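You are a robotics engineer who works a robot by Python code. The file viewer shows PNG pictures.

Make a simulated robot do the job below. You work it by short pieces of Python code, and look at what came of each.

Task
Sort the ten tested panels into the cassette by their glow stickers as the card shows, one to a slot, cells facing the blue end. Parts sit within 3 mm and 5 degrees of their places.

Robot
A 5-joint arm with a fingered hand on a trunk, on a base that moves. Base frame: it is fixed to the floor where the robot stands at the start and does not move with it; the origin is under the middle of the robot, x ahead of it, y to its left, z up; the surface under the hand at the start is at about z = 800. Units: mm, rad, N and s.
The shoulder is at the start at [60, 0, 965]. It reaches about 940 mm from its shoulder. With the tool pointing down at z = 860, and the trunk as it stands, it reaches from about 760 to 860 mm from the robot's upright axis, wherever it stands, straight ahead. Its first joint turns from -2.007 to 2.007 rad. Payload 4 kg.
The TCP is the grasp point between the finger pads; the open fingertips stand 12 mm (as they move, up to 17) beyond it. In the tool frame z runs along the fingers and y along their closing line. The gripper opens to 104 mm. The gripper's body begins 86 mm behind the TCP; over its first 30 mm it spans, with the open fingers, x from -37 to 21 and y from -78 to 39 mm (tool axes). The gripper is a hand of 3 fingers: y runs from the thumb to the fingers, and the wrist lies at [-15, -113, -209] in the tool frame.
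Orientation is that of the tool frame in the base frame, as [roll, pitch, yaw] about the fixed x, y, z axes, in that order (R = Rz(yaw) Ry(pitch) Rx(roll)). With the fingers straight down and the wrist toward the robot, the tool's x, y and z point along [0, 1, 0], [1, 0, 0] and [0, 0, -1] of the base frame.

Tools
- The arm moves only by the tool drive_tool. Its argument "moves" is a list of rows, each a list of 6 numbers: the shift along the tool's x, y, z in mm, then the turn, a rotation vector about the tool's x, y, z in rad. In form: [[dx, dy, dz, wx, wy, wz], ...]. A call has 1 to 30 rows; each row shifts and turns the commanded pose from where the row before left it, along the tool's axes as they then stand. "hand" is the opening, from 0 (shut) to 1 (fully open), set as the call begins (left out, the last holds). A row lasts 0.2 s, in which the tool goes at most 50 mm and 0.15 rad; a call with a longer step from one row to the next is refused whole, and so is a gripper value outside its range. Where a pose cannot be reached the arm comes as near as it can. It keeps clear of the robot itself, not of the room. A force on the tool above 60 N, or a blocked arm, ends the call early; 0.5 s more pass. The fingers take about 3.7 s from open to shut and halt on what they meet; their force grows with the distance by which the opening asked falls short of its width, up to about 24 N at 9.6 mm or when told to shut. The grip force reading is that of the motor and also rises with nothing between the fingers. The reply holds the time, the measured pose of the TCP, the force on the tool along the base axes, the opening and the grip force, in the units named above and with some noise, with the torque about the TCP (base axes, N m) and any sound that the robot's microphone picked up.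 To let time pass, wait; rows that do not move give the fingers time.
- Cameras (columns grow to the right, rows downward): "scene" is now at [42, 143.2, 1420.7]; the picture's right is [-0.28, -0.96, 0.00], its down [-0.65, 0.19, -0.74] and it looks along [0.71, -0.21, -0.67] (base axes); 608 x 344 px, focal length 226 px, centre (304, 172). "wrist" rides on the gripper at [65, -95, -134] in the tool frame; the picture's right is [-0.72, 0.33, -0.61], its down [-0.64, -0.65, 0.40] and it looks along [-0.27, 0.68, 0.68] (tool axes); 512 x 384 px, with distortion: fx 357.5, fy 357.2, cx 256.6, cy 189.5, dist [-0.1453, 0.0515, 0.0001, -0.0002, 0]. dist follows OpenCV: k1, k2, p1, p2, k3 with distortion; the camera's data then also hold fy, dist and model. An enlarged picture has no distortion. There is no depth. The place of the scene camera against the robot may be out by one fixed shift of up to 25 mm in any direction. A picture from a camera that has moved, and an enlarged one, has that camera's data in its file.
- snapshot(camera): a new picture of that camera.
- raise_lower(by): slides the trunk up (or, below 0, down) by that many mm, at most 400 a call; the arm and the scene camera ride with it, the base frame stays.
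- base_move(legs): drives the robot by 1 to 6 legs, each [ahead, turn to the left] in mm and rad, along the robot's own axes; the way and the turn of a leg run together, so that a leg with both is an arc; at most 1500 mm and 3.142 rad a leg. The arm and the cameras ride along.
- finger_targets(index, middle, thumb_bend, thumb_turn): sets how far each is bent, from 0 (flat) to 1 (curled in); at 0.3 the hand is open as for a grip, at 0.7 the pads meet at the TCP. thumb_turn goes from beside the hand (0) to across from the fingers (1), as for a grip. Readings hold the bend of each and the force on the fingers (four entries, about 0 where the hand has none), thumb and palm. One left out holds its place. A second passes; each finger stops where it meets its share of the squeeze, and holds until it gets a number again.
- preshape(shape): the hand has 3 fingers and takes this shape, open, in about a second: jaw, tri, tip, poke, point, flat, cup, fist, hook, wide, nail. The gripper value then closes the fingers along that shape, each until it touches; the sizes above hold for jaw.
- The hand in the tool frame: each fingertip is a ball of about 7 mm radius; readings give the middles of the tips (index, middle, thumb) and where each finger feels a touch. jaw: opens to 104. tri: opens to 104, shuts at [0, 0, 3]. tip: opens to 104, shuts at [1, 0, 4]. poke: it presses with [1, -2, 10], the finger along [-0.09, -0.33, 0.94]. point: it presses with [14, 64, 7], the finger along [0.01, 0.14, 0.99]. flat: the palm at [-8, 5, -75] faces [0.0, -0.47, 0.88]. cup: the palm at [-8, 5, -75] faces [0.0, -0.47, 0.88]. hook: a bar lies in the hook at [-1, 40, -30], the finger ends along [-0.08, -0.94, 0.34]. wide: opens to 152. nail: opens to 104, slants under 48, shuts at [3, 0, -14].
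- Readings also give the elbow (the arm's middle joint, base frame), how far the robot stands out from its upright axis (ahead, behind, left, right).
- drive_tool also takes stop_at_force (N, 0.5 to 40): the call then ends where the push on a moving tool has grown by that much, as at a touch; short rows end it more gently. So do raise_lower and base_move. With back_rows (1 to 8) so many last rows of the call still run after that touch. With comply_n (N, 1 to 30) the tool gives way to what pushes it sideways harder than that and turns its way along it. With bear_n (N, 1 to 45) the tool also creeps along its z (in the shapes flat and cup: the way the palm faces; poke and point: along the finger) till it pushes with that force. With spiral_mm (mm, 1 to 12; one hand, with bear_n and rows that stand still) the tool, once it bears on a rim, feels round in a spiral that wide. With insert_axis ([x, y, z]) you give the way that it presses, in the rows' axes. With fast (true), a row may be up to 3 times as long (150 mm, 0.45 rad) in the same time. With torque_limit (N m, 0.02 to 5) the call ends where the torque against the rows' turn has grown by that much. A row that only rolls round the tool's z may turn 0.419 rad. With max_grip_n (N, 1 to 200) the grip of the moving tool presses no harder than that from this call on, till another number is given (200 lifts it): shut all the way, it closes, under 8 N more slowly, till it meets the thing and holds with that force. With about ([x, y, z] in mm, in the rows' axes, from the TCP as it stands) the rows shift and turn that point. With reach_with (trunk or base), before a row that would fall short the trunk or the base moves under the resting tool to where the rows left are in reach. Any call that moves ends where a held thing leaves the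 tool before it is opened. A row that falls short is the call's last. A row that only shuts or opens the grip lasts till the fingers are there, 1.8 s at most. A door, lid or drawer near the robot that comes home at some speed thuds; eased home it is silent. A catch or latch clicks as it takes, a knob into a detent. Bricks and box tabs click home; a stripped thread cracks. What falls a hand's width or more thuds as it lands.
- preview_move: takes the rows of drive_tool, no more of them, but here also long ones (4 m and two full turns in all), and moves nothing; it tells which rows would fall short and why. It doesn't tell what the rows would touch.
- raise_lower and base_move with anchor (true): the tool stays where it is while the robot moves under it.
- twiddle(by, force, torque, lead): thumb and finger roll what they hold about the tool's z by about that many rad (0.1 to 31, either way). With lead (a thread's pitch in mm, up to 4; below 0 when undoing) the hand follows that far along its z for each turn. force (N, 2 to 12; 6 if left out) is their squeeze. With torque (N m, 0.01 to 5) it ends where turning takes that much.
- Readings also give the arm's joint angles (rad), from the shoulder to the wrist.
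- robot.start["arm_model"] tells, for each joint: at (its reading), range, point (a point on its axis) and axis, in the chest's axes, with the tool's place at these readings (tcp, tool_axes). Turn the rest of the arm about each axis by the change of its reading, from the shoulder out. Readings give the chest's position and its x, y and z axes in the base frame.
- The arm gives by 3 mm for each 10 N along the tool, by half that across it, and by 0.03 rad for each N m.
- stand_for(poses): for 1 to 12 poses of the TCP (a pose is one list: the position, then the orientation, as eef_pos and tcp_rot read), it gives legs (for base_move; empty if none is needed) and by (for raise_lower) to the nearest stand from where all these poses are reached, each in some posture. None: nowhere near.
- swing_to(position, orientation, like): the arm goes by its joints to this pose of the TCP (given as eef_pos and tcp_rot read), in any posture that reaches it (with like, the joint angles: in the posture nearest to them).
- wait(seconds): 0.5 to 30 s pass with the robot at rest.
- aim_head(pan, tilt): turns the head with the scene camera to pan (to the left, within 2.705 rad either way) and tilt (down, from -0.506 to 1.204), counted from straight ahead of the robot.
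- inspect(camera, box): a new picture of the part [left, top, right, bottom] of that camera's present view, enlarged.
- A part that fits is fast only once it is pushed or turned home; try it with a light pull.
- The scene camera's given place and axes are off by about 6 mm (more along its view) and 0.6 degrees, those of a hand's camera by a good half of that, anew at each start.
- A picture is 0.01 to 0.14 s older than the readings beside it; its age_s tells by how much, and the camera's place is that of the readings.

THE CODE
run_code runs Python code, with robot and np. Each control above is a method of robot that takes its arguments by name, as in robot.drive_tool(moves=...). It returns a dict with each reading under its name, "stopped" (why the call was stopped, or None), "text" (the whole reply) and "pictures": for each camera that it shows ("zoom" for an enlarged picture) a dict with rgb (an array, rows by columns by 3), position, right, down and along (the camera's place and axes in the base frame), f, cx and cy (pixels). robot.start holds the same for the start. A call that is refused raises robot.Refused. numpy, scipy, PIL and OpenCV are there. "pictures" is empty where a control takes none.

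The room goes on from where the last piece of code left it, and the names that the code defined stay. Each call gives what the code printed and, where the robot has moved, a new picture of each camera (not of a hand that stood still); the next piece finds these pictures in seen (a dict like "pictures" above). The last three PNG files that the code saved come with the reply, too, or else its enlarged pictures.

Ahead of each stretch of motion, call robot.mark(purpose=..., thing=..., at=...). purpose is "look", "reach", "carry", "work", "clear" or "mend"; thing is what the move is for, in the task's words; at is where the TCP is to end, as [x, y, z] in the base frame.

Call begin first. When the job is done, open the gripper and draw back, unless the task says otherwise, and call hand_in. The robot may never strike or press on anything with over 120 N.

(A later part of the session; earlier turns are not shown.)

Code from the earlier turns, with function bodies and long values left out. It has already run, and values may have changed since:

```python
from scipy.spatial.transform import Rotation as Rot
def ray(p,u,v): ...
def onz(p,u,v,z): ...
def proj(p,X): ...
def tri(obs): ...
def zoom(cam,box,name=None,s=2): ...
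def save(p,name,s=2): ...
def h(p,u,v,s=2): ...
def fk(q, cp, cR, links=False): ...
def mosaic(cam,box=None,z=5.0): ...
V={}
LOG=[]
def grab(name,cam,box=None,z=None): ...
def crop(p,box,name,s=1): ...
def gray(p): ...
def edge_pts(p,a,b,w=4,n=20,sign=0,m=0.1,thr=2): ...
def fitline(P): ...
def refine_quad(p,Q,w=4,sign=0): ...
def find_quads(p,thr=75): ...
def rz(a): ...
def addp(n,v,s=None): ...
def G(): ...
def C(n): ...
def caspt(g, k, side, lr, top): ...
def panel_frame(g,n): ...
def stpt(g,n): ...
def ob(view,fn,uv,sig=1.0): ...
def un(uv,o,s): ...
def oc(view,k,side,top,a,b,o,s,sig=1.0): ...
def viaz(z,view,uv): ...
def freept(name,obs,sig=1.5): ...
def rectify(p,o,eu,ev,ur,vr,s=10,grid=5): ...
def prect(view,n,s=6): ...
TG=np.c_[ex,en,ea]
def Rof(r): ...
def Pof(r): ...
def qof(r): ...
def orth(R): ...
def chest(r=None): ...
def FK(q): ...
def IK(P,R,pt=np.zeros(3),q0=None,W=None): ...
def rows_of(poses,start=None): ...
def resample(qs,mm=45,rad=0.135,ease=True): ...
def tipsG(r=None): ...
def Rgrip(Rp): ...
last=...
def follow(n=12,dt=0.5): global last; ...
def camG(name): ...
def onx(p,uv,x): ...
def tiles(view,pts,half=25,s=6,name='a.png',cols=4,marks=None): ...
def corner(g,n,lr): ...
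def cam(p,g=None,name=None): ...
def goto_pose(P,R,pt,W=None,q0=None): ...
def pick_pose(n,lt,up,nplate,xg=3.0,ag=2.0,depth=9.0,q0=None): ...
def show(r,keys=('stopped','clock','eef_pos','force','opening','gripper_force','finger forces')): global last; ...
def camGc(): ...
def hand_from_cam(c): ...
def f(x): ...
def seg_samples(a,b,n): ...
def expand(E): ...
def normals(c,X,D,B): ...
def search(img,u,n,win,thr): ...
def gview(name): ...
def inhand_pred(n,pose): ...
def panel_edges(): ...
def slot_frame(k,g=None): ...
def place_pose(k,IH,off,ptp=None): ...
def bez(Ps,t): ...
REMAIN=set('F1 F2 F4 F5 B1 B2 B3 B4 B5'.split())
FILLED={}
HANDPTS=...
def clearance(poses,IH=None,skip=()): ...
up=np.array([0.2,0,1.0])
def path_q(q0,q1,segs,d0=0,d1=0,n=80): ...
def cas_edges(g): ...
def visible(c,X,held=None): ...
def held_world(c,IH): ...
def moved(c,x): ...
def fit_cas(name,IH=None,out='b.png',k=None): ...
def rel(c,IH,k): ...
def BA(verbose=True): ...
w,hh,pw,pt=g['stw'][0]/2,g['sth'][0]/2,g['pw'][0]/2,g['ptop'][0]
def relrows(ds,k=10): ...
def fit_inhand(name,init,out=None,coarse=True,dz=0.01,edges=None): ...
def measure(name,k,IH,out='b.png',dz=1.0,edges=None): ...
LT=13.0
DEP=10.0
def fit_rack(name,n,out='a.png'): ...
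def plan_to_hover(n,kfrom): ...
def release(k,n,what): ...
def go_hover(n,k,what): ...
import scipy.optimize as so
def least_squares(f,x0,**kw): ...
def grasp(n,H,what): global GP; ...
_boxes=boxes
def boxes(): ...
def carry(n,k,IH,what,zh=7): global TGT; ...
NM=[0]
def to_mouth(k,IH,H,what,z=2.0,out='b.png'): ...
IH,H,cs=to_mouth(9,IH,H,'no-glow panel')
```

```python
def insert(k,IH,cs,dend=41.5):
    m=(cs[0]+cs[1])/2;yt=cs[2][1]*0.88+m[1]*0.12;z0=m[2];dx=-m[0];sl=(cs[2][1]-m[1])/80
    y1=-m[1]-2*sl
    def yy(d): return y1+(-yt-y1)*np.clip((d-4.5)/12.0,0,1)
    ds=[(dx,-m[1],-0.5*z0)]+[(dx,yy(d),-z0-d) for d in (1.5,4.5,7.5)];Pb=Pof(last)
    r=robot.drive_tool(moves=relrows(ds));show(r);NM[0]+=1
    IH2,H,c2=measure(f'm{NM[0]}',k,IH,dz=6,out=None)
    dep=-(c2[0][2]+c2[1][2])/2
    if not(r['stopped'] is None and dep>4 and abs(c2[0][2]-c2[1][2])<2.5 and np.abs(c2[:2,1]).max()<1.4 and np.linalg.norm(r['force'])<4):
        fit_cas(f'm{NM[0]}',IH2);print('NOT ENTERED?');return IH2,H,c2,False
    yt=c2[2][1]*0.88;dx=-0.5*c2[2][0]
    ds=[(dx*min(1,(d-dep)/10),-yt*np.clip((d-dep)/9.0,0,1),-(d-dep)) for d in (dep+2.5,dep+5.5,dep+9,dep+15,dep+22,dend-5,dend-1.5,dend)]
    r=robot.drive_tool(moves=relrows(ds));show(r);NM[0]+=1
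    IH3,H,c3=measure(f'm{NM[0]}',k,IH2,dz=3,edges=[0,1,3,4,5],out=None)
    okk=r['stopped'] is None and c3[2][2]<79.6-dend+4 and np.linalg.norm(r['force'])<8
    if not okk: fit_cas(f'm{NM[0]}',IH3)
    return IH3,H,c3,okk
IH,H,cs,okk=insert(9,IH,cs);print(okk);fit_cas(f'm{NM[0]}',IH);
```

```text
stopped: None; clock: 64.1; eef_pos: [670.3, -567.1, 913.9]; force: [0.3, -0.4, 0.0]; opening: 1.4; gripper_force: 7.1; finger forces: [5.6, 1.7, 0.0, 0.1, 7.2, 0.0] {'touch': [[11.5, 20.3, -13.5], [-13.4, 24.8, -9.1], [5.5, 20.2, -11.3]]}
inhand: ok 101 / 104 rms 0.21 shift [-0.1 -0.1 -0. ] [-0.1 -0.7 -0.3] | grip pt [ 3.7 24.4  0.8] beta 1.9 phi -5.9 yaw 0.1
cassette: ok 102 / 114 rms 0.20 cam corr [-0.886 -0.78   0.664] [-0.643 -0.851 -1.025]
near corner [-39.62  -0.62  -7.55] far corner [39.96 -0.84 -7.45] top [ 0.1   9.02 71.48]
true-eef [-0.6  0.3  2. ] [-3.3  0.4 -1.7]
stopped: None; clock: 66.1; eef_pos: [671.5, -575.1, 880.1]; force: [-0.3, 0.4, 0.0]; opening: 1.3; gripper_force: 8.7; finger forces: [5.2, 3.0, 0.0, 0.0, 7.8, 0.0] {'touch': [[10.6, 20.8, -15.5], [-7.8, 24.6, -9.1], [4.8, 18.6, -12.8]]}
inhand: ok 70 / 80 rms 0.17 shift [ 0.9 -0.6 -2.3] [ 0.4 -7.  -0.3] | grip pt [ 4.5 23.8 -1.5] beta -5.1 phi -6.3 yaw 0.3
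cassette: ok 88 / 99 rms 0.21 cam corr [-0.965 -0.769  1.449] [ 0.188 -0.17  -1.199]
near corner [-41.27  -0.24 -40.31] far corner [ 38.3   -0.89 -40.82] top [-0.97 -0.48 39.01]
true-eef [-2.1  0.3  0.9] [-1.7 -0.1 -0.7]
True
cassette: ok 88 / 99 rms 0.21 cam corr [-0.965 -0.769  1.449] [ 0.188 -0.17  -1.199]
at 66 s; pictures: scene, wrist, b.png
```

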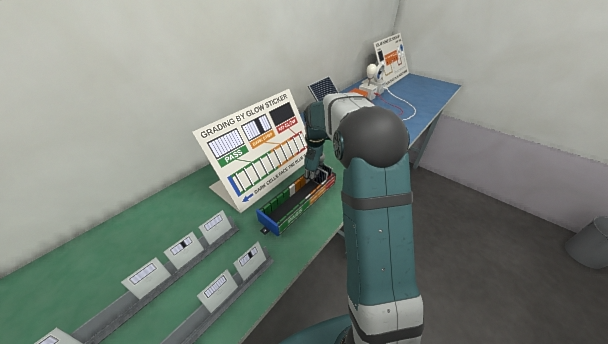

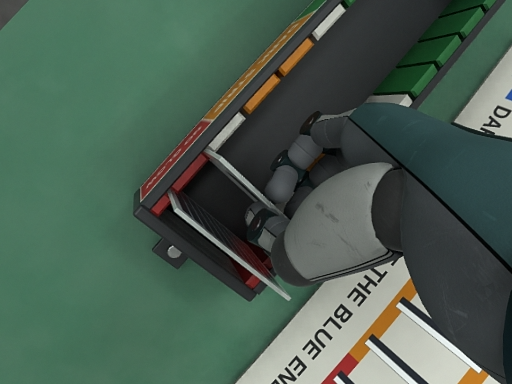

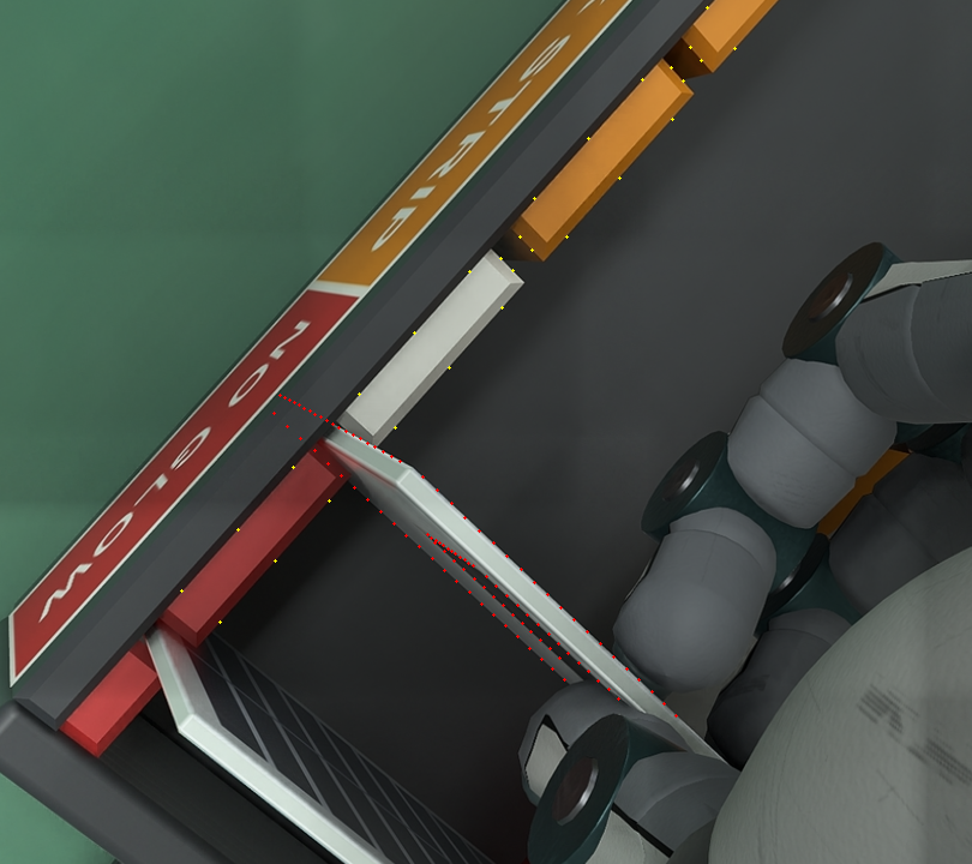

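```python
LT=10.0
def release(k,n,what):
    robot.mark(purpose='clear',thing=f'{what} in slot {k}',at=(Pof(last)+[0,3,30]).round().tolist())
    r=robot.finger_targets(thumb_bend=0.778,thumb_turn=1.0);show(r);print(tipsG().round(1).tolist());FILLED[k]=n
    assert max(r['finger forces'])<1.5 and r['opening']>7
def plan_to_hover(n,kfrom):
    q0=IK(Pof(last),Rof(last))[0];P=FK(q0)[0];q1,p1,r1,e=pick_pose(n,LT,28,19.5,depth=DEP);Rc=slot_frame(1)[1]
    A=P+Rc@[0,3,22];zt=935
    segs=[[P,P+Rc@[0,3,2],A],[A,A+[0,0,zt-A[2]],[A[0],A[1]+0.2*(p1[1]-A[1]),zt],[p1[0]+15,p1[1]-0.2*(p1[1]-A[1]),zt],p1+up*(zt-p1[2]),p1]]
    qs=path_q(q0,q1,segs,d0=30,d1=10,n=160)
    i=next(i for i,q in enumerate(qs) if FK(q)[0][2]>P[2]+5)
    return [FK(qs[i])]+resample(qs[i:]),p1
HANDPTS[0]=[3.5,7.5,1.5,8];HANDPTS[1]=[3,5,-18,11]
def go_hover(n,k,what):
    poses,p1=plan_to_hover(n,k);cl=clearance(poses);print('clear',cl[:3],min(cl[2:]),len(cl))
    assert min(c_[0] for c_ in cl[2:])>=7
    robot.mark(purpose='reach',thing=what,at=p1.round().tolist())
    r=robot.drive_tool(moves=rows_of(poses));show(r);print('err',(Pof(r)-p1).round(1))
    return fit_rack('r'+n,n)
release(9,'B2','no-glow panel')
H=go_hover('F5',9,'dark-strip panel (front rack, right)')
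```

```text
stopped: None; clock: 67.2; eef_pos: [671.4, -575.3, 880.4]; force: [0.1, 0.0, 0.3]; opening: 12.6; gripper_force: 0.0; finger forces: [0.1, 0.1, 0.0, 0.0, 0.0, 0.1] {'mean force': [0.14, 0.23, -0.31]}
[[8.2, 33.4, -1.4], [-9.8, 33.4, 6.9], [2.8, 6.9, 1.3]]
clear [(-2, 'slot9'), (6, 'slot9'), (32, 'slot9')] (11, 'F5') 16
stopped: None; clock: 71.0; eef_pos: [605.3, -173.3, 908.6]; force: [0.0, 0.3, -0.8]; opening: 12.8; gripper_force: 0.1; finger forces: [0.1, 0.0, 0.1, 0.0, 0.0, 0.0] 
err [2.4 0.6 0.5]
rack: ok 76 / 76 rms 0.13 corr [ 1.  -0.1 -0.6] true-eef [-0.8 -0.7 -0.8] top centre in G [ 3.1 16.4 19.9]
at 71 s; pictures: scene, wrist, a.png
```

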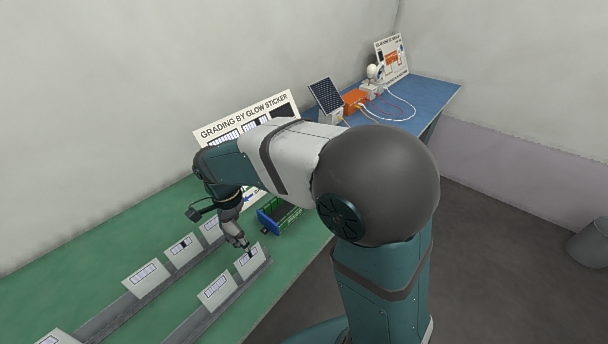

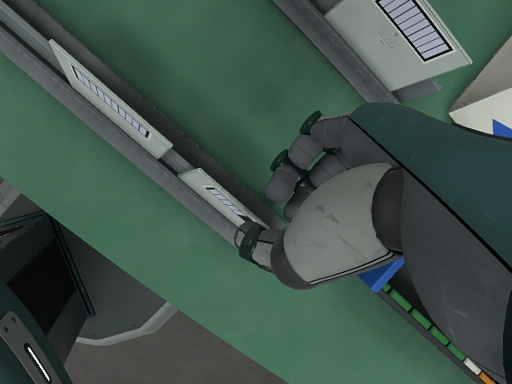

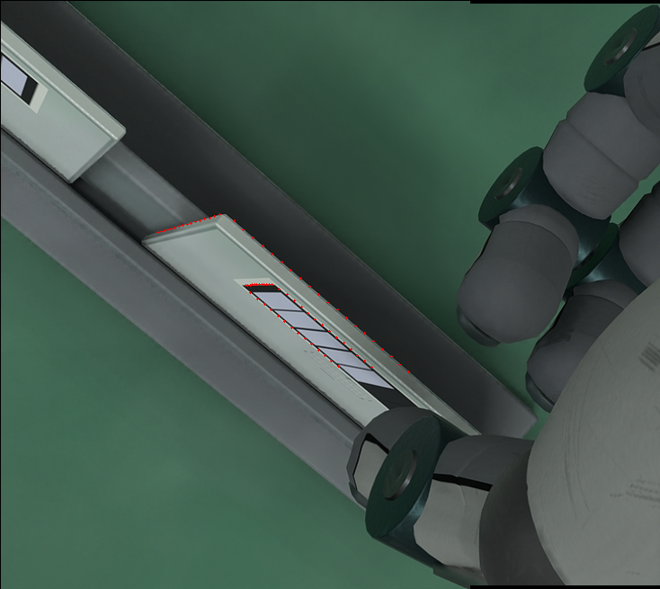

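```python
def grasp(n,H,what,push=27):
    global GP
    way=[pick_pose(n,LT,u_,nn,depth=DEP)[1:3] for u_,nn in [(24,19.5),(16,19.5),(8,20),(2,22.5),(0,push-1.5),(0,push)]]
    robot.mark(purpose='reach',thing=what,at=way[-1][0].round().tolist());Pb=Pof(last)
    r=robot.drive_tool(moves=rows_of(way,(H[0],Rof(last))));show(r);GP=(H[0]+Pof(r)-Pb,way[-1][1]);print('err',(GP[0]-way[-1][0]).round(1))
    assert r['stopped'] is None and np.linalg.norm(r['force'])<4 and max(r['finger forces'])<2
    r=robot.finger_targets(thumb_bend=0.88,thumb_turn=1.0);show(r);print(tipsG().round(1).tolist())
    grab('g'+n,'wrist',[150,120,320,250],4);IH=fit_inhand('g'+n,inhand_pred(n,GP),dz=2,edges=[0,1,3,4,5])
    assert r['finger forces'][4]>5 and r['finger forces'][0]+r['finger forces'][1]>4.5
    return IH
def expect(IH,beta=3.0):
    o,R=IH;piv=np.array([1,0,pt-9.]);b=np.degrees(R[1,2]);R2=R@Rot.from_rotvec([0,np.radians(max(0,beta-b)*0.85),0]).as_matrix()
    return o+R@piv-R2@piv+[1.5,0,-0.8],R2
IH=grasp('F5',H,'dark-strip panel (front rack, right)')
IH,H,cs=carry('F5',8,expect(IH),'dark-strip panel',zh=6)
```

```text
stopped: None; clock: 72.6; eef_pos: [588.4, -173.4, 882.5]; force: [0.7, 0.5, 0.4]; opening: 12.8; gripper_force: 0.2; finger forces: [0.0, 0.0, 0.0, 0.1, 0.1, 0.0] 
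err [-0.6 -0.7 -0.7]
stopped: None; clock: 73.6; eef_pos: [588.6, -173.5, 882.8]; force: [0.0, -0.2, 0.6]; opening: 1.5; gripper_force: 7.2; finger forces: [4.9, 2.0, 0.1, 0.1, 6.8, 0.0] {'mean force': [0.3, 0.04, 0.36], 'touch': [[10.6, 22.7, -14.3], [-11.7, 25.6, -9.5], [5.2, 20.4, -11.2]]}
[[8.6, 34.8, -0.0], [-9.9, 34.3, 7.7], [5.9, 19.2, 2.9]]
inhand: ok 79 / 80 rms 0.00 shift [-0.8  2.1 -0.1] [-0.  -1.5  0.2] | grip pt [ 2.9 25.6  0.2] beta 3.7 phi 0.3 yaw -0.2
tilt at slot [-3.5  0.1  0. ]
lift to 915 min clearance (13, 'blue') (13, 'blue') rows 17
stopped: None; clock: 77.5; eef_pos: [671.0, -541.6, 925.0]; force: [0.1, -0.3, 0.8]; opening: 1.5; gripper_force: 6.6; finger forces: [5.1, 1.7, 0.0, 0.0, 6.7, 0.0] {'touch': [[11.1, 23.5, -14.9], [-10.5, 25.8, -9.8], [5.1, 21.3, -12.4]]}
err [ 0.   0.3 -0.6]
inhand: ok 100 / 104 rms 0.04 shift [-1.3  0.2  0.3] [-0.7  1.4 -0.4] | grip pt [ 3.1 25.8 -0.4] beta 5.2 phi 1.1 yaw 0.1
cassette: ok 99 / 107 rms 0.13 cam corr [-0.372 -1.603  1.096] [-0.707 -0.307 -1.185]
near corner [-38.81  -2.1    4.82] far corner [40.76 -2.34  5.88] top [-0.07  4.83 84.6 ]
true-eef [-1.2 -0.9  0.1] [-4.8  0.3 -2.5]
at 77 s; pictures: scene, wrist, b.png
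```

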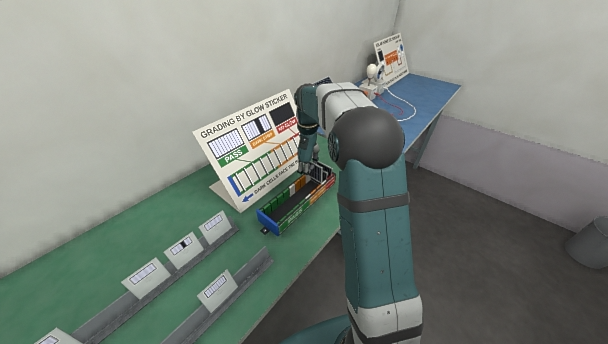

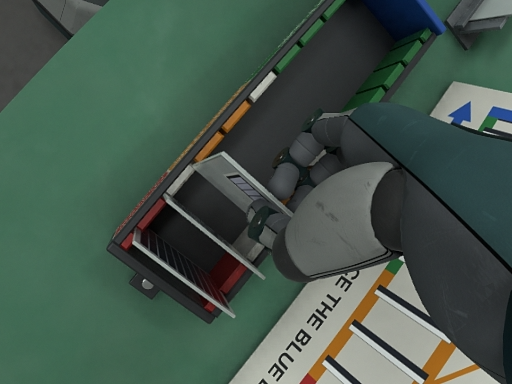

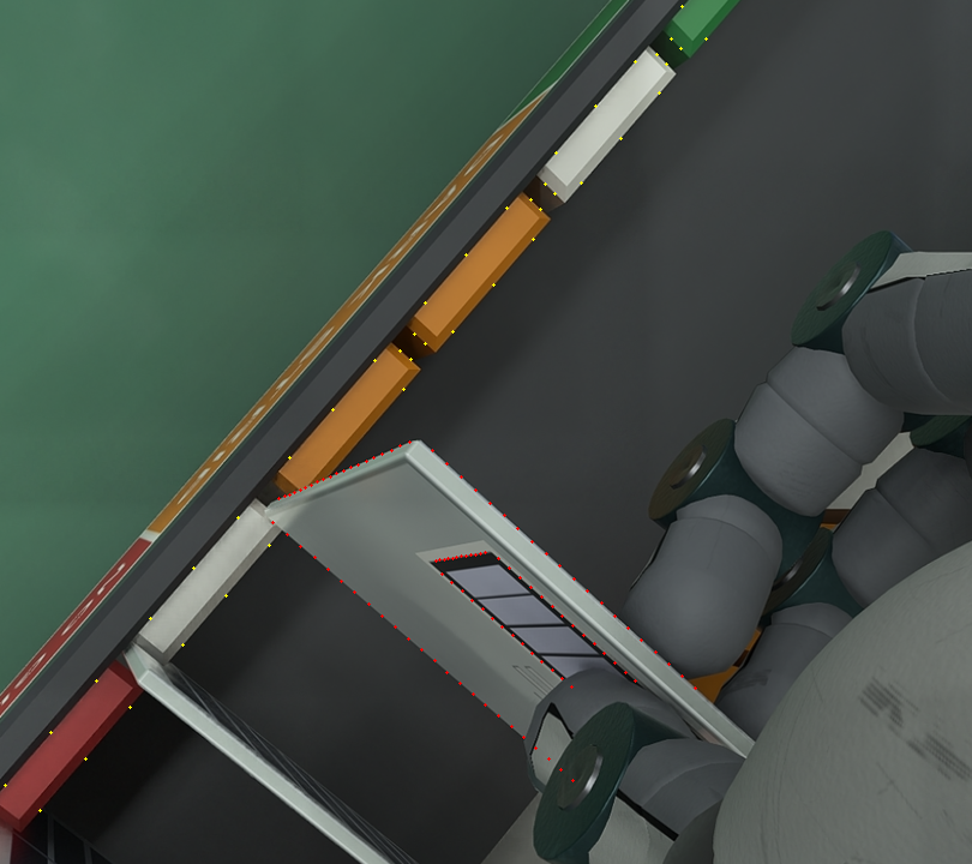

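```python
def insert(k,IH,cs,dend=42,soft=2):
    m=(cs[0]+cs[1])/2;yt=cs[2][1]*0.88+m[1]*0.12;z0=m[2];dx=-m[0];sl=(cs[2][1]-m[1])/80
    y1=-m[1]-1.0*sl
    def yy(d): return y1+(-yt-y1)*np.clip((d-5.5)/12.0,0,1)
    ds=[(dx,-m[1],-0.5*z0)]+[(dx,yy(d),-z0-d) for d in (1.5,4.5,7.5)];Pb=Pof(last)
    r=robot.drive_tool(moves=relrows(ds));show(r);NM[0]+=1
    IH2,H,c2=measure(f'm{NM[0]}',k,IH,dz=6,out=None)
    dep=-(c2[0][2]+c2[1][2])/2
    if not(r['stopped'] is None and dep>4 and abs(c2[0][2]-c2[1][2])<2.5 and np.abs(c2[:2,1]).max()<1.4 and np.linalg.norm(r['force'])<4):
        fit_cas(f'm{NM[0]}',IH2);print('NOT ENTERED?');return IH2,H,c2,False
    return lower_home(k,IH2,c2,dend,soft)
def lower_home(k,IH2,c2,dend=42,soft=2):
    dep=-(c2[0][2]+c2[1][2])/2;yt=c2[2][1]*0.88;dx=-0.5*c2[2][0]
    ds=[(dx*min(1,(d-dep)/10),-yt*np.clip((d-dep)/9.0,0,1),-(d-dep)) for d in (dep+2.5,dep+5.5,*np.linspace(dep+9,dend-5,4),dend-1.5,dend)]
    r=robot.drive_tool(moves=relrows(ds),max_grip_n=soft);show(r);print(tipsG().round(1).tolist());NM[0]+=1
    IH3,H,c3=measure(f'm{NM[0]}',k,IH2,dz=3,edges=[0,1,3,4,5],out='b.png')
    okk=r['stopped'] is None and c3[2][2]<79.6-dend+4 and np.linalg.norm(r['force'])<8
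    return IH3,H,c3,okk
def aligned(cs):
    m=(cs[0]+cs[1])/2;d=cs[1]-cs[0]
    return abs(m[0])<1.6 and abs(m[1])<1.6 and abs(d[1])<1.0 and abs(d[2])<1.5
IH,H,cs=to_mouth(8,IH,H,'dark-strip panel')
assert aligned(cs)
IH,H,cs,okk=insert(8,IH,cs);print(okk)
```

```text
stopped: None; clock: 78.3; eef_pos: [671.6, -540.7, 921.9]; force: [-0.5, -0.2, -0.2]; opening: 1.5; gripper_force: 6.7; finger forces: [5.0, 1.7, 0.0, 0.0, 6.7, 0.0] {'touch': [[11.0, 23.1, -15.2], [-10.9, 26.2, -9.4], [5.1, 21.3, -12.0]]}
asked [ 0.1  1.5 -3.7] got [ 0.6  0.9 -3.1]
inhand: ok 100 / 104 rms 0.02 shift [0. 0. 0.] [-0. -0.  0.] | grip pt [ 3.1 25.8 -0.4] beta 5.2 phi 1.1 yaw 0.1
cassette: ok 103 / 110 rms 0.18 cam corr [-2.067 -0.261  1.584] [-0.235  0.186  0.777]
near corner [-39.28   0.88   3.7 ] far corner [40.3   0.55  3.8 ] top [ 0.44  6.99 83.08]
true-eef [-1.4  0.5  1.4] [-1.   1.5 -2.9]
stopped: None; clock: 79.4; eef_pos: [671.2, -542.0, 910.4]; force: [-1.3, 0.2, -0.6]; opening: 1.5; gripper_force: 6.5; finger forces: [4.8, 1.9, 0.0, 0.1, 6.8, 0.1] {'touch': [[11.6, 22.7, -15.1], [-10.8, 26.0, -9.6], [5.5, 21.8, -11.6]]}
inhand: ok 98 / 104 rms 0.04 shift [-0.1  0.   0.4] [ 0.  -0.1 -0.1] | grip pt [ 3.  25.9  0. ] beta 5.1 phi 1.1 yaw 0.1
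cassette: ok 97 / 105 rms 0.14 cam corr [-1.244 -0.306  1.365] [ 0.173  0.331 -2.789]
near corner [-39.34  -0.26  -7.61] far corner [40.24 -0.72 -7.44] top [ 0.31  5.76 71.8 ]
true-eef [-1.2  0.5  2.1] [-1.6  0.6 -3.1]
stopped: None; clock: 81.5; eef_pos: [670.5, -546.0, 876.1]; force: [1.5, 0.7, 0.5]; opening: 2.2; gripper_force: 2.8; finger forces: [1.1, 1.7, 0.1, 0.0, 2.6, 0.0] {'touch': [[10.6, 22.2, -14.2], [-8.7, 25.9, -9.6], [4.5, 20.8, -12.7]]}
[[8.6, 34.8, -0.0], [-10.0, 34.0, 5.9], [4.8, 16.8, 3.1]]
inhand: ok 65 / 80 rms 0.38 shift [ 0.1 -0.9 -3.9] [-1.7 -7.  -0.6] | grip pt [ 3.1 24.9 -3.9] beta -1.9 phi 2.8 yaw 0.7
cassette: ok 91 / 100 rms 0.17 cam corr [-1.718 -1.435  0.73 ] [-0.861  0.488 -1.917]
near corner [-38.41   2.82 -40.24] far corner [ 41.12   1.59 -37.75] top [-1.19 -1.2  40.47]
true-eef [-1.8 -0.4  1.1] [-2.5  3.6 -3.8]
True
at 81 s; pictures: scene, wrist, b.png
```

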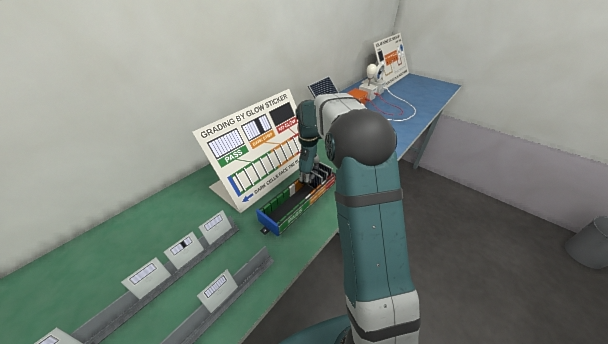

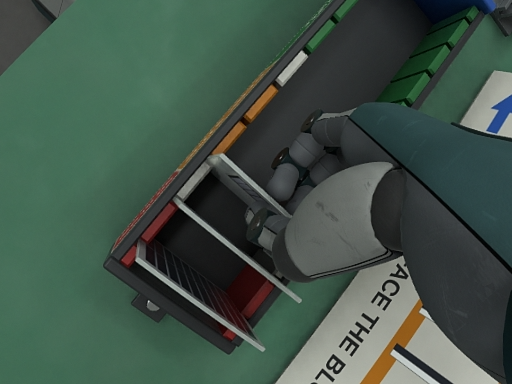

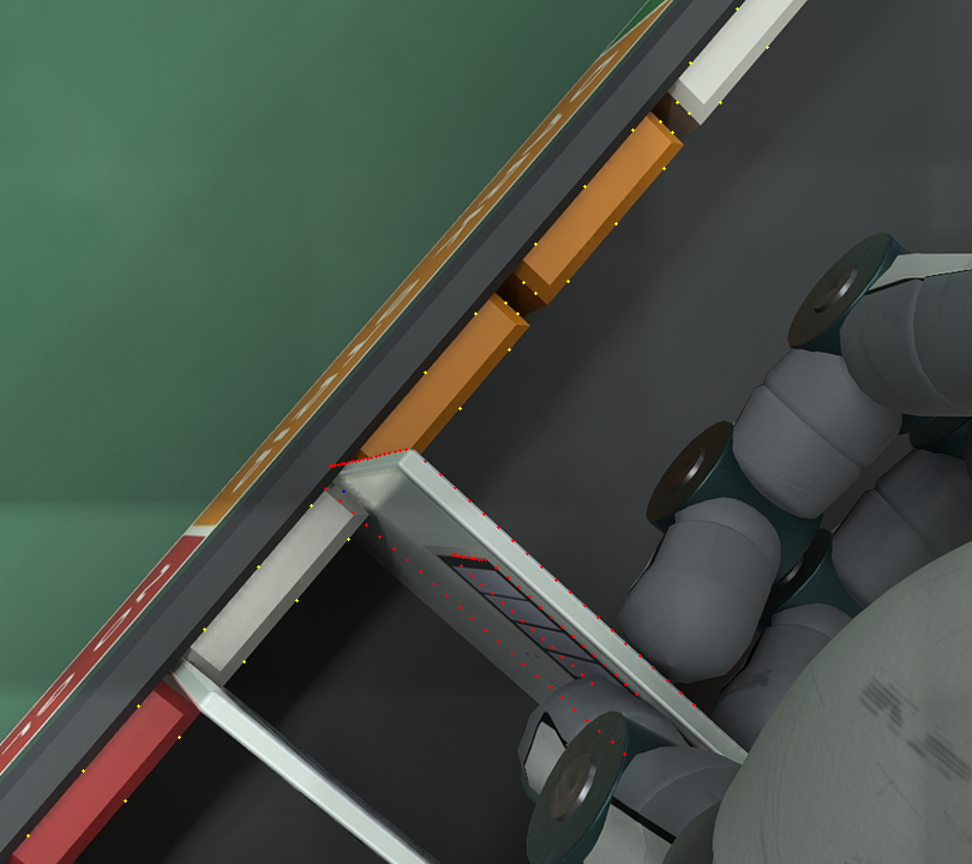

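```python
def go_hover(n,k,what):
    poses,p1=plan_to_hover(n,k);cl=clearance(poses);print('clear',cl[:3],min(cl[2:]),len(cl))
    assert min(c_[0] for c_ in cl[2:])>=7
    robot.mark(purpose='reach',thing=what,at=p1.round().tolist())
    r=robot.drive_tool(moves=rows_of(poses),max_grip_n=8);show(r);print('err',(Pof(r)-p1).round(1),tipsG().round(1).tolist())
    return fit_rack('r'+n,n)
release(8,'F5','dark-strip panel')
H=go_hover('B4',8,'dark-strip panel (back rack, fourth from left)')
```

```text
stopped: None; clock: 82.8; eef_pos: [670.6, -546.0, 876.0]; force: [0.8, 0.2, -0.2]; opening: 13.1; gripper_force: 0.1; finger forces: [0.0, 0.0, 0.0, 0.0, 0.0, 0.0] {'mean force': [-0.06, 0.08, 0.11]}
[[8.0, 33.9, -0.8], [-9.7, 34.9, 7.4], [2.9, 6.8, 0.8]]
clear [(-2, 'slot8'), (5, 'slot8'), (31, 'slot8')] (11, 'B4') 16
stopped: None; clock: 86.5; eef_pos: [763.3, -79.9, 911.3]; force: [-0.6, 0.1, 0.2]; opening: 14.4; gripper_force: 0.0; finger forces: [0.0, 0.1, 0.1, 0.0, 0.0, 0.0] 
err [-1.8  0.1  3.1] [[8.0, 33.9, -0.8], [-9.7, 34.9, 7.4], [3.3, 4.7, 1.7]]
rack: ok 76 / 76 rms 0.09 corr [ 1.   1.  -0.1] true-eef [ 0.2 -0.9 -0.2] top centre in G [ 4.4 20.2 22.4]
at 86 s; pictures: scene, wrist, a.png
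```

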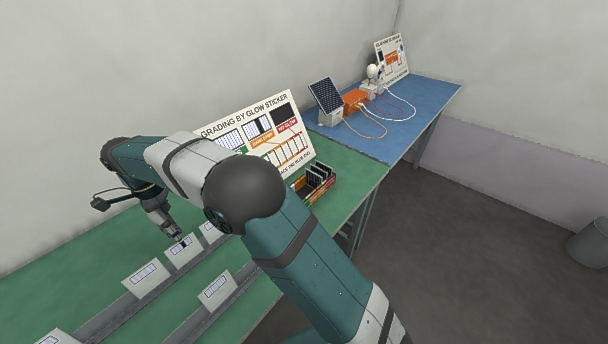

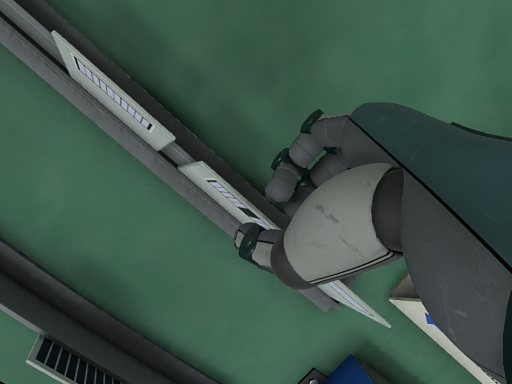

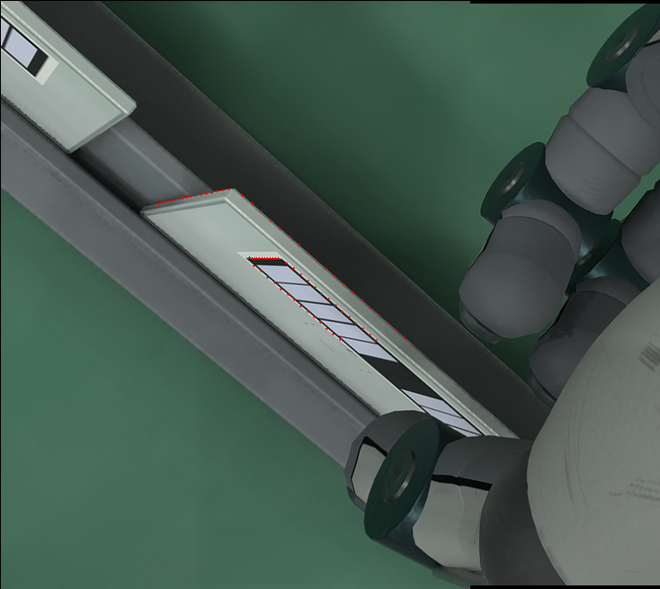

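```python
NPL=26.0
def inhand_pred(n,pose):
    o,Rp=panel_frame(G(),n);RG=pose[1]@TG;oo=RG.T@(o-pose[0]);R=RG.T@Rp
    oo[1]+=NPL-(oo+R@[1,0,pt-9])[1];return oo,R
def expect(IH,beta=5.0):
    o,R=IH;piv=np.array([1,0,pt-9.]);b=np.degrees(R[1,2]);R2=R@Rot.from_rotvec([-0.013,np.radians(max(0,beta-b)*0.85),0]).as_matrix()
    return o+R@piv-R2@piv+[1.5,0,-0.8],R2
IH=grasp('B4',H,'dark-strip panel (back rack, fourth from left)',push=28.3)
IH,H,cs=carry('B4',7,expect(IH),'dark-strip panel',zh=6)
```

```text
stopped: None; clock: 87.8; eef_pos: [748.9, -78.3, 882.3]; force: [0.1, 0.9, 0.0]; opening: 14.4; gripper_force: 0.2; finger forces: [0.1, 0.0, 0.1, 0.0, 0.1, 0.0] 
err [ 0.   0.4 -0.6]
stopped: None; clock: 89.0; eef_pos: [749.4, -78.3, 882.7]; force: [0.9, 0.2, 0.4]; opening: 1.8; gripper_force: 7.0; finger forces: [4.9, 2.1, 0.1, 0.0, 6.9, 0.0] {'mean force': [0.4, -0.16, 0.19], 'touch': [[10.9, 22.8, -14.8], [-10.8, 27.2, -8.7], [6.8, 21.8, -12.7]]}
[[8.5, 35.8, 1.4], [-9.7, 34.9, 7.4], [5.4, 19.2, 2.6]]
inhand: ok 80 / 80 rms 0.03 shift [ 0.8  0.5 -0.4] [-0.1 -0.8  0.2] | grip pt [ 3.4 26.5  0.1] beta 4.4 phi -1.6 yaw -0.2
tilt at slot [-5.5  0.1  0. ]
lift to 950 min clearance (12, 'B5') (12, 'B5') rows 18
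stopped: None; clock: 93.1; eef_pos: [671.5, -511.6, 922.5]; force: [0.6, -0.1, 0.8]; opening: 1.9; gripper_force: 7.4; finger forces: [4.8, 2.2, 0.0, 0.0, 6.9, 0.1] {'touch': [[11.2, 24.0, -16.0], [-8.2, 27.0, -9.2], [5.8, 23.5, -11.8]]}
err [-0.8 -1.1 -3.3]
inhand: ok 101 / 104 rms 0.08 shift [-1.1  0.5 -0.1] [-0.1  1.2 -1.2] | grip pt [ 3.8 27.  -0.8] beta 6.1 phi -0.7 yaw 0.9
cassette: ok 84 / 89 rms 0.08 cam corr [-0.587 -1.382  0.448] [-0.344  0.018 -0.198]
near corner [-41.42  -2.06   4.25] far corner [38.14 -3.6   3.66] top [-0.87  6.21 83.01]
true-eef [-1.3 -1.   0.9] [-2.6 -0.7  1. ]
at 93 s; pictures: scene, wrist, b.png
```

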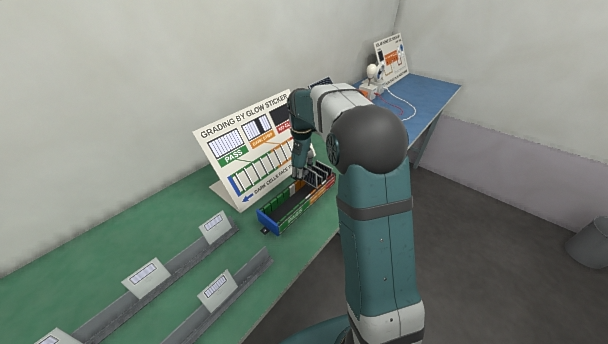

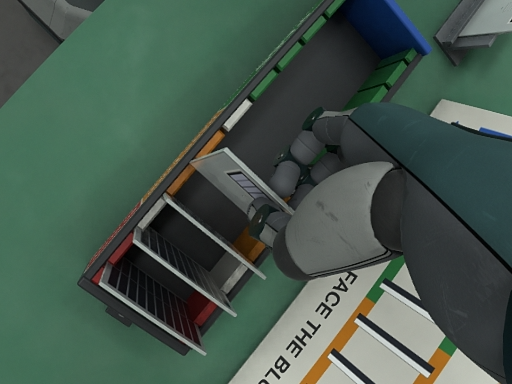

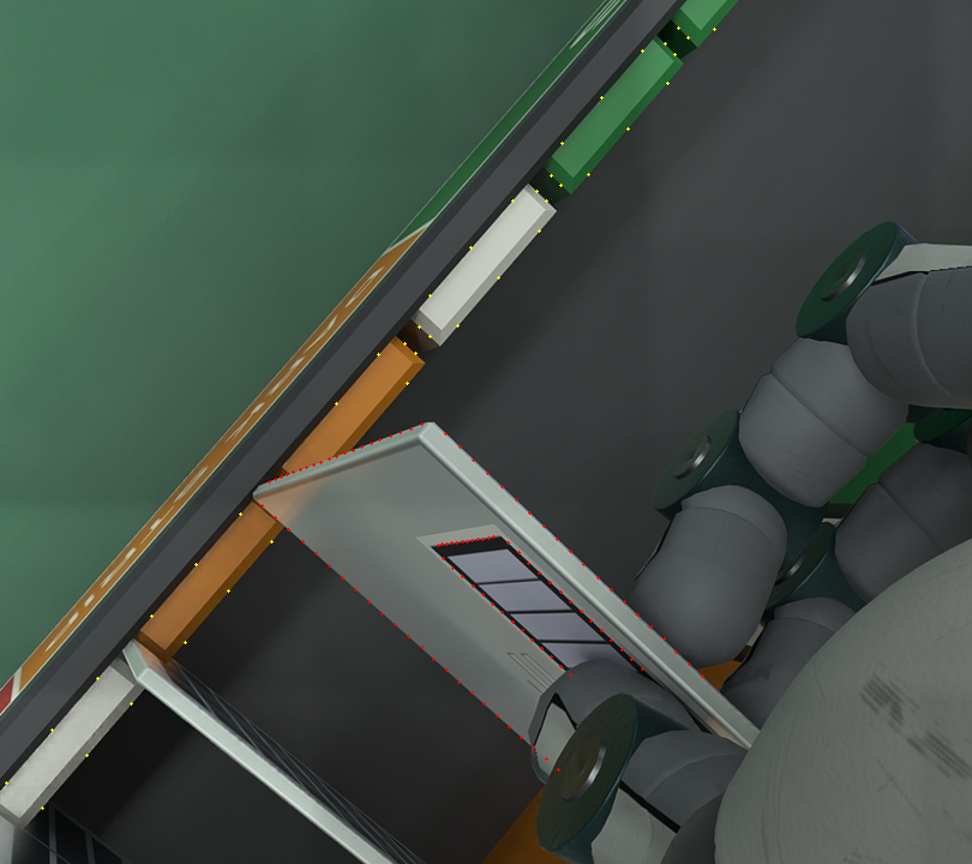

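```python
def upright(IH,k):
    o,R=IH;piv=np.array([1,0,pt-9.]);R2=(Rof(last)@TG).T@slot_frame(k)[1]@rz(np.pi/2);return o+R@piv-R2@piv,R2
def lower_home(k,IH2,c2,dend=42,soft=2):
    dep=-(c2[0][2]+c2[1][2])/2;yt=c2[2][1]*0.88;dx=-0.5*c2[2][0]
    ds=[(dx*min(1,(d-dep)/10),-(yt-0.5)*np.clip((d-dep)/9.0,0,1),-(d-dep)) for d in (dep+2.5,dep+5.5,*np.linspace(dep+9,dend-5,4),dend-1.5,dend)]
    r=robot.drive_tool(moves=relrows(ds),max_grip_n=soft);show(r);print(tipsG().round(1).tolist());NM[0]+=1
    IH3,H,c3=measure(f'm{NM[0]}',k,upright(IH2,k),dz=3,edges=[0,1,3,4,5],out=None)
    okk=r['stopped'] is None and c3[2][2]<79.6-dend+4 and np.linalg.norm(r['force'])<8
    p=V[f'm{NM[0]}'];cx,cy=int(p['cx']),int(p['cy']);save(p['rgb'][cy-300:cy+200,cx-420:cx+250],'b.png',1)
    return IH3,H,c3,okk
IH,H,cs=to_mouth(7,IH,H,'dark-strip panel',z=1.5)
assert aligned(cs)
IH,H,cs,okk=insert(7,IH,cs,soft=1.5);print(okk)
```

```text
stopped: None; clock: 93.9; eef_pos: [673.6, -508.3, 919.2]; force: [-0.3, 0.4, -0.3]; opening: 1.9; gripper_force: 6.9; finger forces: [5.0, 1.8, 0.1, 0.0, 6.7, 0.1] {'touch': [[11.9, 23.6, -15.2], [-8.8, 27.4, -8.5], [6.1, 23.2, -11.6]]}
asked [ 1.6  3.1 -2.4] got [ 2.1  3.3 -3.3]
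inhand: ok 101 / 104 rms 0.09 shift [0. 0. 0.] [ 0.1  0.3 -0.1] | grip pt [ 3.8 27.  -0.8] beta 6.4 phi -0.9 yaw 1.0
cassette: ok 86 / 91 rms 0.15 cam corr [-1.191 -1.363  0.378] [-0.856 -0.08  -2.225]
near corner [-39.42   0.55   0.75] far corner [40.15 -0.1   0.61] top [ 0.59  9.97 79.66]
true-eef [-1.4 -0.6  1.1] [-3.7  2.   0.1]
stopped: None; clock: 95.0; eef_pos: [672.7, -509.2, 911.0]; force: [1.1, 0.3, 0.4]; opening: 1.8; gripper_force: 6.9; finger forces: [3.9, 3.0, 0.1, 0.1, 6.7, 0.0] {'touch': [[12.4, 23.3, -14.4], [-9.8, 27.0, -9.0], [6.3, 22.4, -11.5]]}
inhand: ok 99 / 104 rms 0.06 shift [-0.  -0.   0.1] [-0.2 -0.2  0.3] | grip pt [ 3.8 27.  -0.7] beta 6.1 phi -0.7 yaw 0.7
cassette: ok 83 / 88 rms 0.18 cam corr [-0.645 -1.386  1.739] [-0.471 -0.729 -1.05 ]
near corner [-39.42  -0.42  -7.14] far corner [40.16 -0.64 -7.11] top [ 0.37  8.74 71.91]
true-eef [-0.8 -0.9  1.5] [-2.   1.9 -0.2]
stopped: None; clock: 96.9; eef_pos: [673.2, -514.9, 876.5]; force: [1.1, 0.7, 0.3]; opening: 2.6; gripper_force: 1.8; finger forces: [0.5, 1.7, 0.0, 0.1, 1.7, 0.0] {'touch': [[13.0, 23.8, -14.9], [-6.3, 27.5, -9.3], [6.5, 22.0, -11.9]]}
[[7.5, 35.4, 0.4], [-10.5, 34.6, 7.1], [6.3, 19.1, 4.0]]
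inhand: ok 71 / 80 rms 0.06 shift [-0.1 -0.9  1.6] [-0.3 -0.1 -0.6] | grip pt [ 3.7 26.1  0.9] beta -0.6 phi -0.4 yaw 1.1
cassette: ok 78 / 83 rms 0.15 cam corr [-1.033 -0.37   1.856] [ 0.52  -0.138 -0.981]
near corner [-39.56   0.01 -43.19] far corner [ 40.01  -0.78 -42.9 ] top [-0.06 -0.38 36.53]
true-eef [-1.9 -2.4  2.1] [-2.6  1.9 -0.1]
True
at 97 s; pictures: scene, wrist, b.png
```

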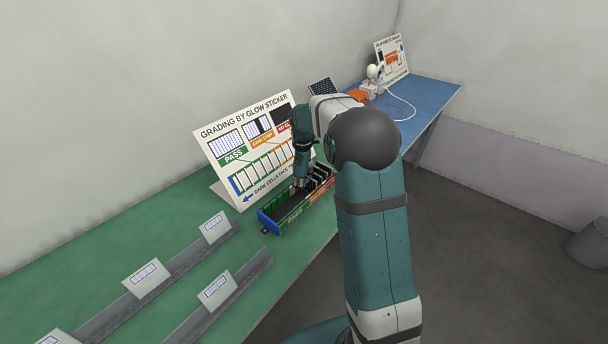

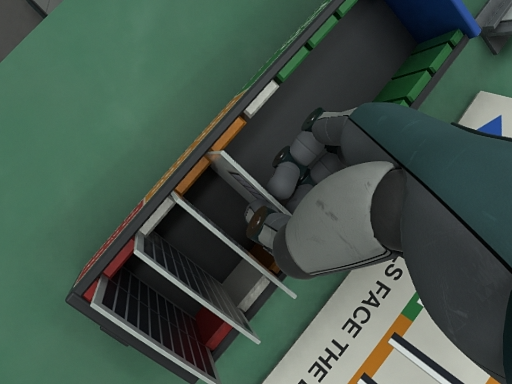

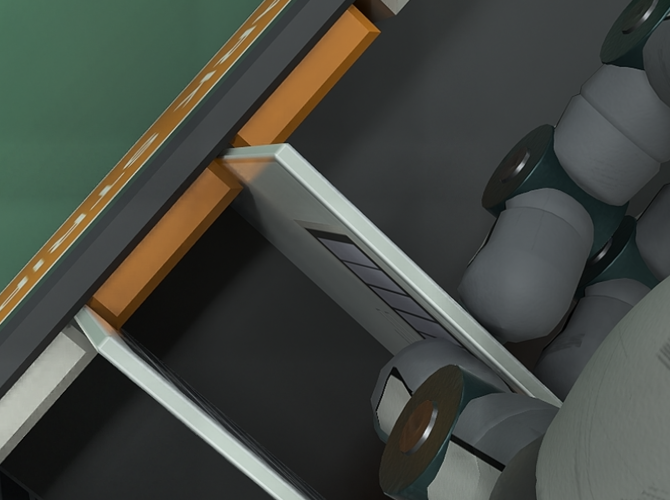

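```python
TB=0.79;ND=21.0
def release(k,n,what):
    robot.mark(purpose='clear',thing=f'{what} in slot {k}',at=(Pof(last)+[0,3,30]).round().tolist())
    r=robot.finger_targets(thumb_bend=TB,thumb_turn=1.0);show(r);print(tipsG().round(1).tolist());FILLED[k]=n
    assert max(r['finger forces'])<1.5 and r['opening']>7
def plan_to_hover(n,kfrom):
    q0=IK(Pof(last),Rof(last))[0];P=FK(q0)[0];q1,p1,r1,e=pick_pose(n,LT,28,ND,depth=DEP);Rc=slot_frame(1)[1]
    A=P+Rc@[0,3,22];zt=938
    segs=[[P,P+Rc@[0,3,2],A],[A,A+[0,0,zt-A[2]],[A[0],A[1]+0.2*(p1[1]-A[1]),zt],[p1[0]+15,p1[1]-0.2*(p1[1]-A[1]),zt],p1+up*(zt-p1[2]),p1]]
    qs=path_q(q0,q1,segs,d0=30,d1=10,n=160)
    i=next(i for i,q in enumerate(qs) if FK(q)[0][2]>P[2]+5)
    return [FK(qs[i])]+resample(qs[i:]),p1
def grasp(n,H,what,push=27):
    global GP
    way=[pick_pose(n,LT,u_,nn,depth=DEP)[1:3] for u_,nn in [(24,ND),(16,ND),(8,ND+.5),(2,ND+3),(0,push-1.5),(0,push)]]
    robot.mark(purpose='reach',thing=what,at=way[-1][0].round().tolist());Pb=Pof(last)
    r=robot.drive_tool(moves=rows_of(way,(H[0],Rof(last))));show(r);GP=(H[0]+Pof(r)-Pb,way[-1][1]);print('err',(GP[0]-way[-1][0]).round(1))
    assert r['stopped'] is None and np.linalg.norm(r['force'])<4 and max(r['finger forces'])<2
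    r=robot.finger_targets(thumb_bend=0.90,thumb_turn=1.0);show(r);print(tipsG().round(1).tolist())
    grab('g'+n,'wrist',[150,120,320,250],4);IH=fit_inhand('g'+n,inhand_pred(n,GP),dz=2,edges=[0,1,3,4,5])
    assert r['finger forces'][4]>5 and r['finger forces'][0]+r['finger forces'][1]>4.5
    return IH
LT=4.0
print(robot.preview_move(moves=rows_of(plan_to_hover('F1',7)[0]))['text'][:60])
release(7,'B4','dark-strip panel')
H=go_hover('F1',7,'dark-strip panel (front rack, left)')
```

```text
every row is in reach
fingertips at the last pose, as now be
stopped: None; clock: 97.9; eef_pos: [673.2, -515.0, 876.6]; force: [-0.5, 0.1, 0.0]; opening: 8.9; gripper_force: 0.1; finger forces: [0.0, 0.0, 0.0, 0.0, 0.0, 0.0] {'mean force': [-0.01, 0.23, -0.24]}
[[8.1, 35.1, 0.5], [-9.7, 35.4, 8.3], [4.5, 11.8, 2.0]]
clear [(-1, 'slot7'), (10, 'slot7'), (35, 'slot7')] (12, 'F1') 20
stopped: None; clock: 102.5; eef_pos: [606.9, 215.3, 910.9]; force: [-0.7, -0.3, 0.8]; opening: 11.3; gripper_force: 0.0; finger forces: [0.1, 0.1, 0.1, 0.1, 0.0, 0.0] 
err [-4.1 -2.2  4.5] [[8.1, 35.1, 0.5], [-9.7, 35.4, 8.3], [4.0, 10.1, 2.0]]
rack: ok 76 / 76 rms 0.46 corr [ 0.6 -1.5 -0.2] true-eef [-0.4 -0.6 -0.3] top centre in G [ 7.1 22.2 23.4]
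at 102 s; pictures: scene, wrist, a.png
```

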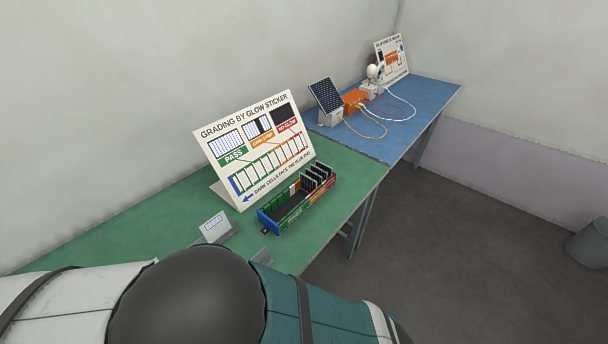

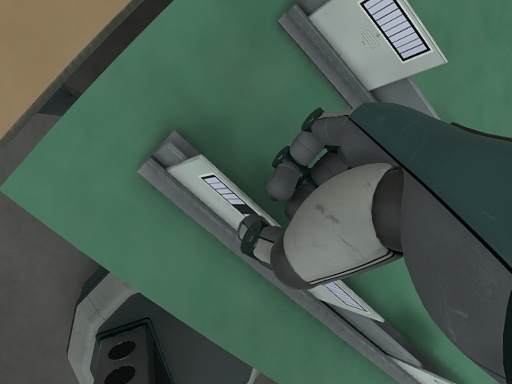

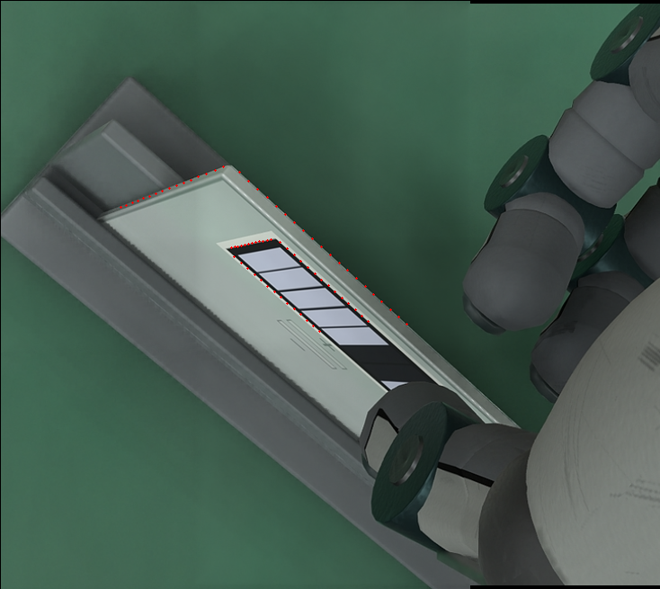

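```python
q1,p1,r1,e=pick_pose('F1',LT,28,ND,depth=DEP)
print(Rot.from_matrix(Rof(last)@r1.T).as_rotvec()*1e3)
PAIRS=[((Pof(LOG[-2]),Rof(LOG[-2])),LOG[-2]),((p1,r1),LOG[-1])];CH=(p1,r1)
def est_cmd(verbose=False):
    c0=np.array([650,-200,900.])
    def f(x):
        D=Rot.from_rotvec(x[3:]).as_matrix();out=[x[3:]/0.02]
        for (p,R),rd in PAIRS[-12:]:
            out.append((D@(p-c0)+c0+x[:3]-Pof(rd))/1.2);e=Rot.from_matrix(D@R@Rof(rd).T).as_rotvec()
            th=-0.605-rd['joint angles'][0];out.append([e@[-np.sin(th),np.cos(th),0]/0.003,e[2]/0.003])
        return np.concatenate(out)
    s=least_squares(f,np.zeros(6),x_scale=[1,1,1,.003,.003,.003]);x=s.x;D=Rot.from_rotvec(x[3:]).as_matrix()
    if verbose: print('D',x[:3].round(1),(x[3:]*1e3).round(1),'res',s.fun[3:].reshape(-1,5).round(1).tolist())
    return D@(CH[0]-c0)+c0+x[:3],D@CH[1]
est_cmd(True)
def drive(rows,**kw):
    global CH
    r=robot.drive_tool(moves=rows,**kw);p,R=CH
    for w_ in rows: p=p+R@np.array(w_[:3]);R=R@Rot.from_rotvec(w_[3:]).as_matrix()
    CH=(p,R);show(r);PAIRS.append((CH,LOG[-1]));return r
```

```text
[ 5.031 -5.187  6.987]
D [-1.8 -1.1  2. ] [ 6.3 -4.3  4.4] res [[-0.3, -0.7, 0.1, 0.1, 1.5], [0.3, 0.7, -0.1, -0.1, -0.9]]
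at 102 s; pictures: none, as the robot has not moved
```

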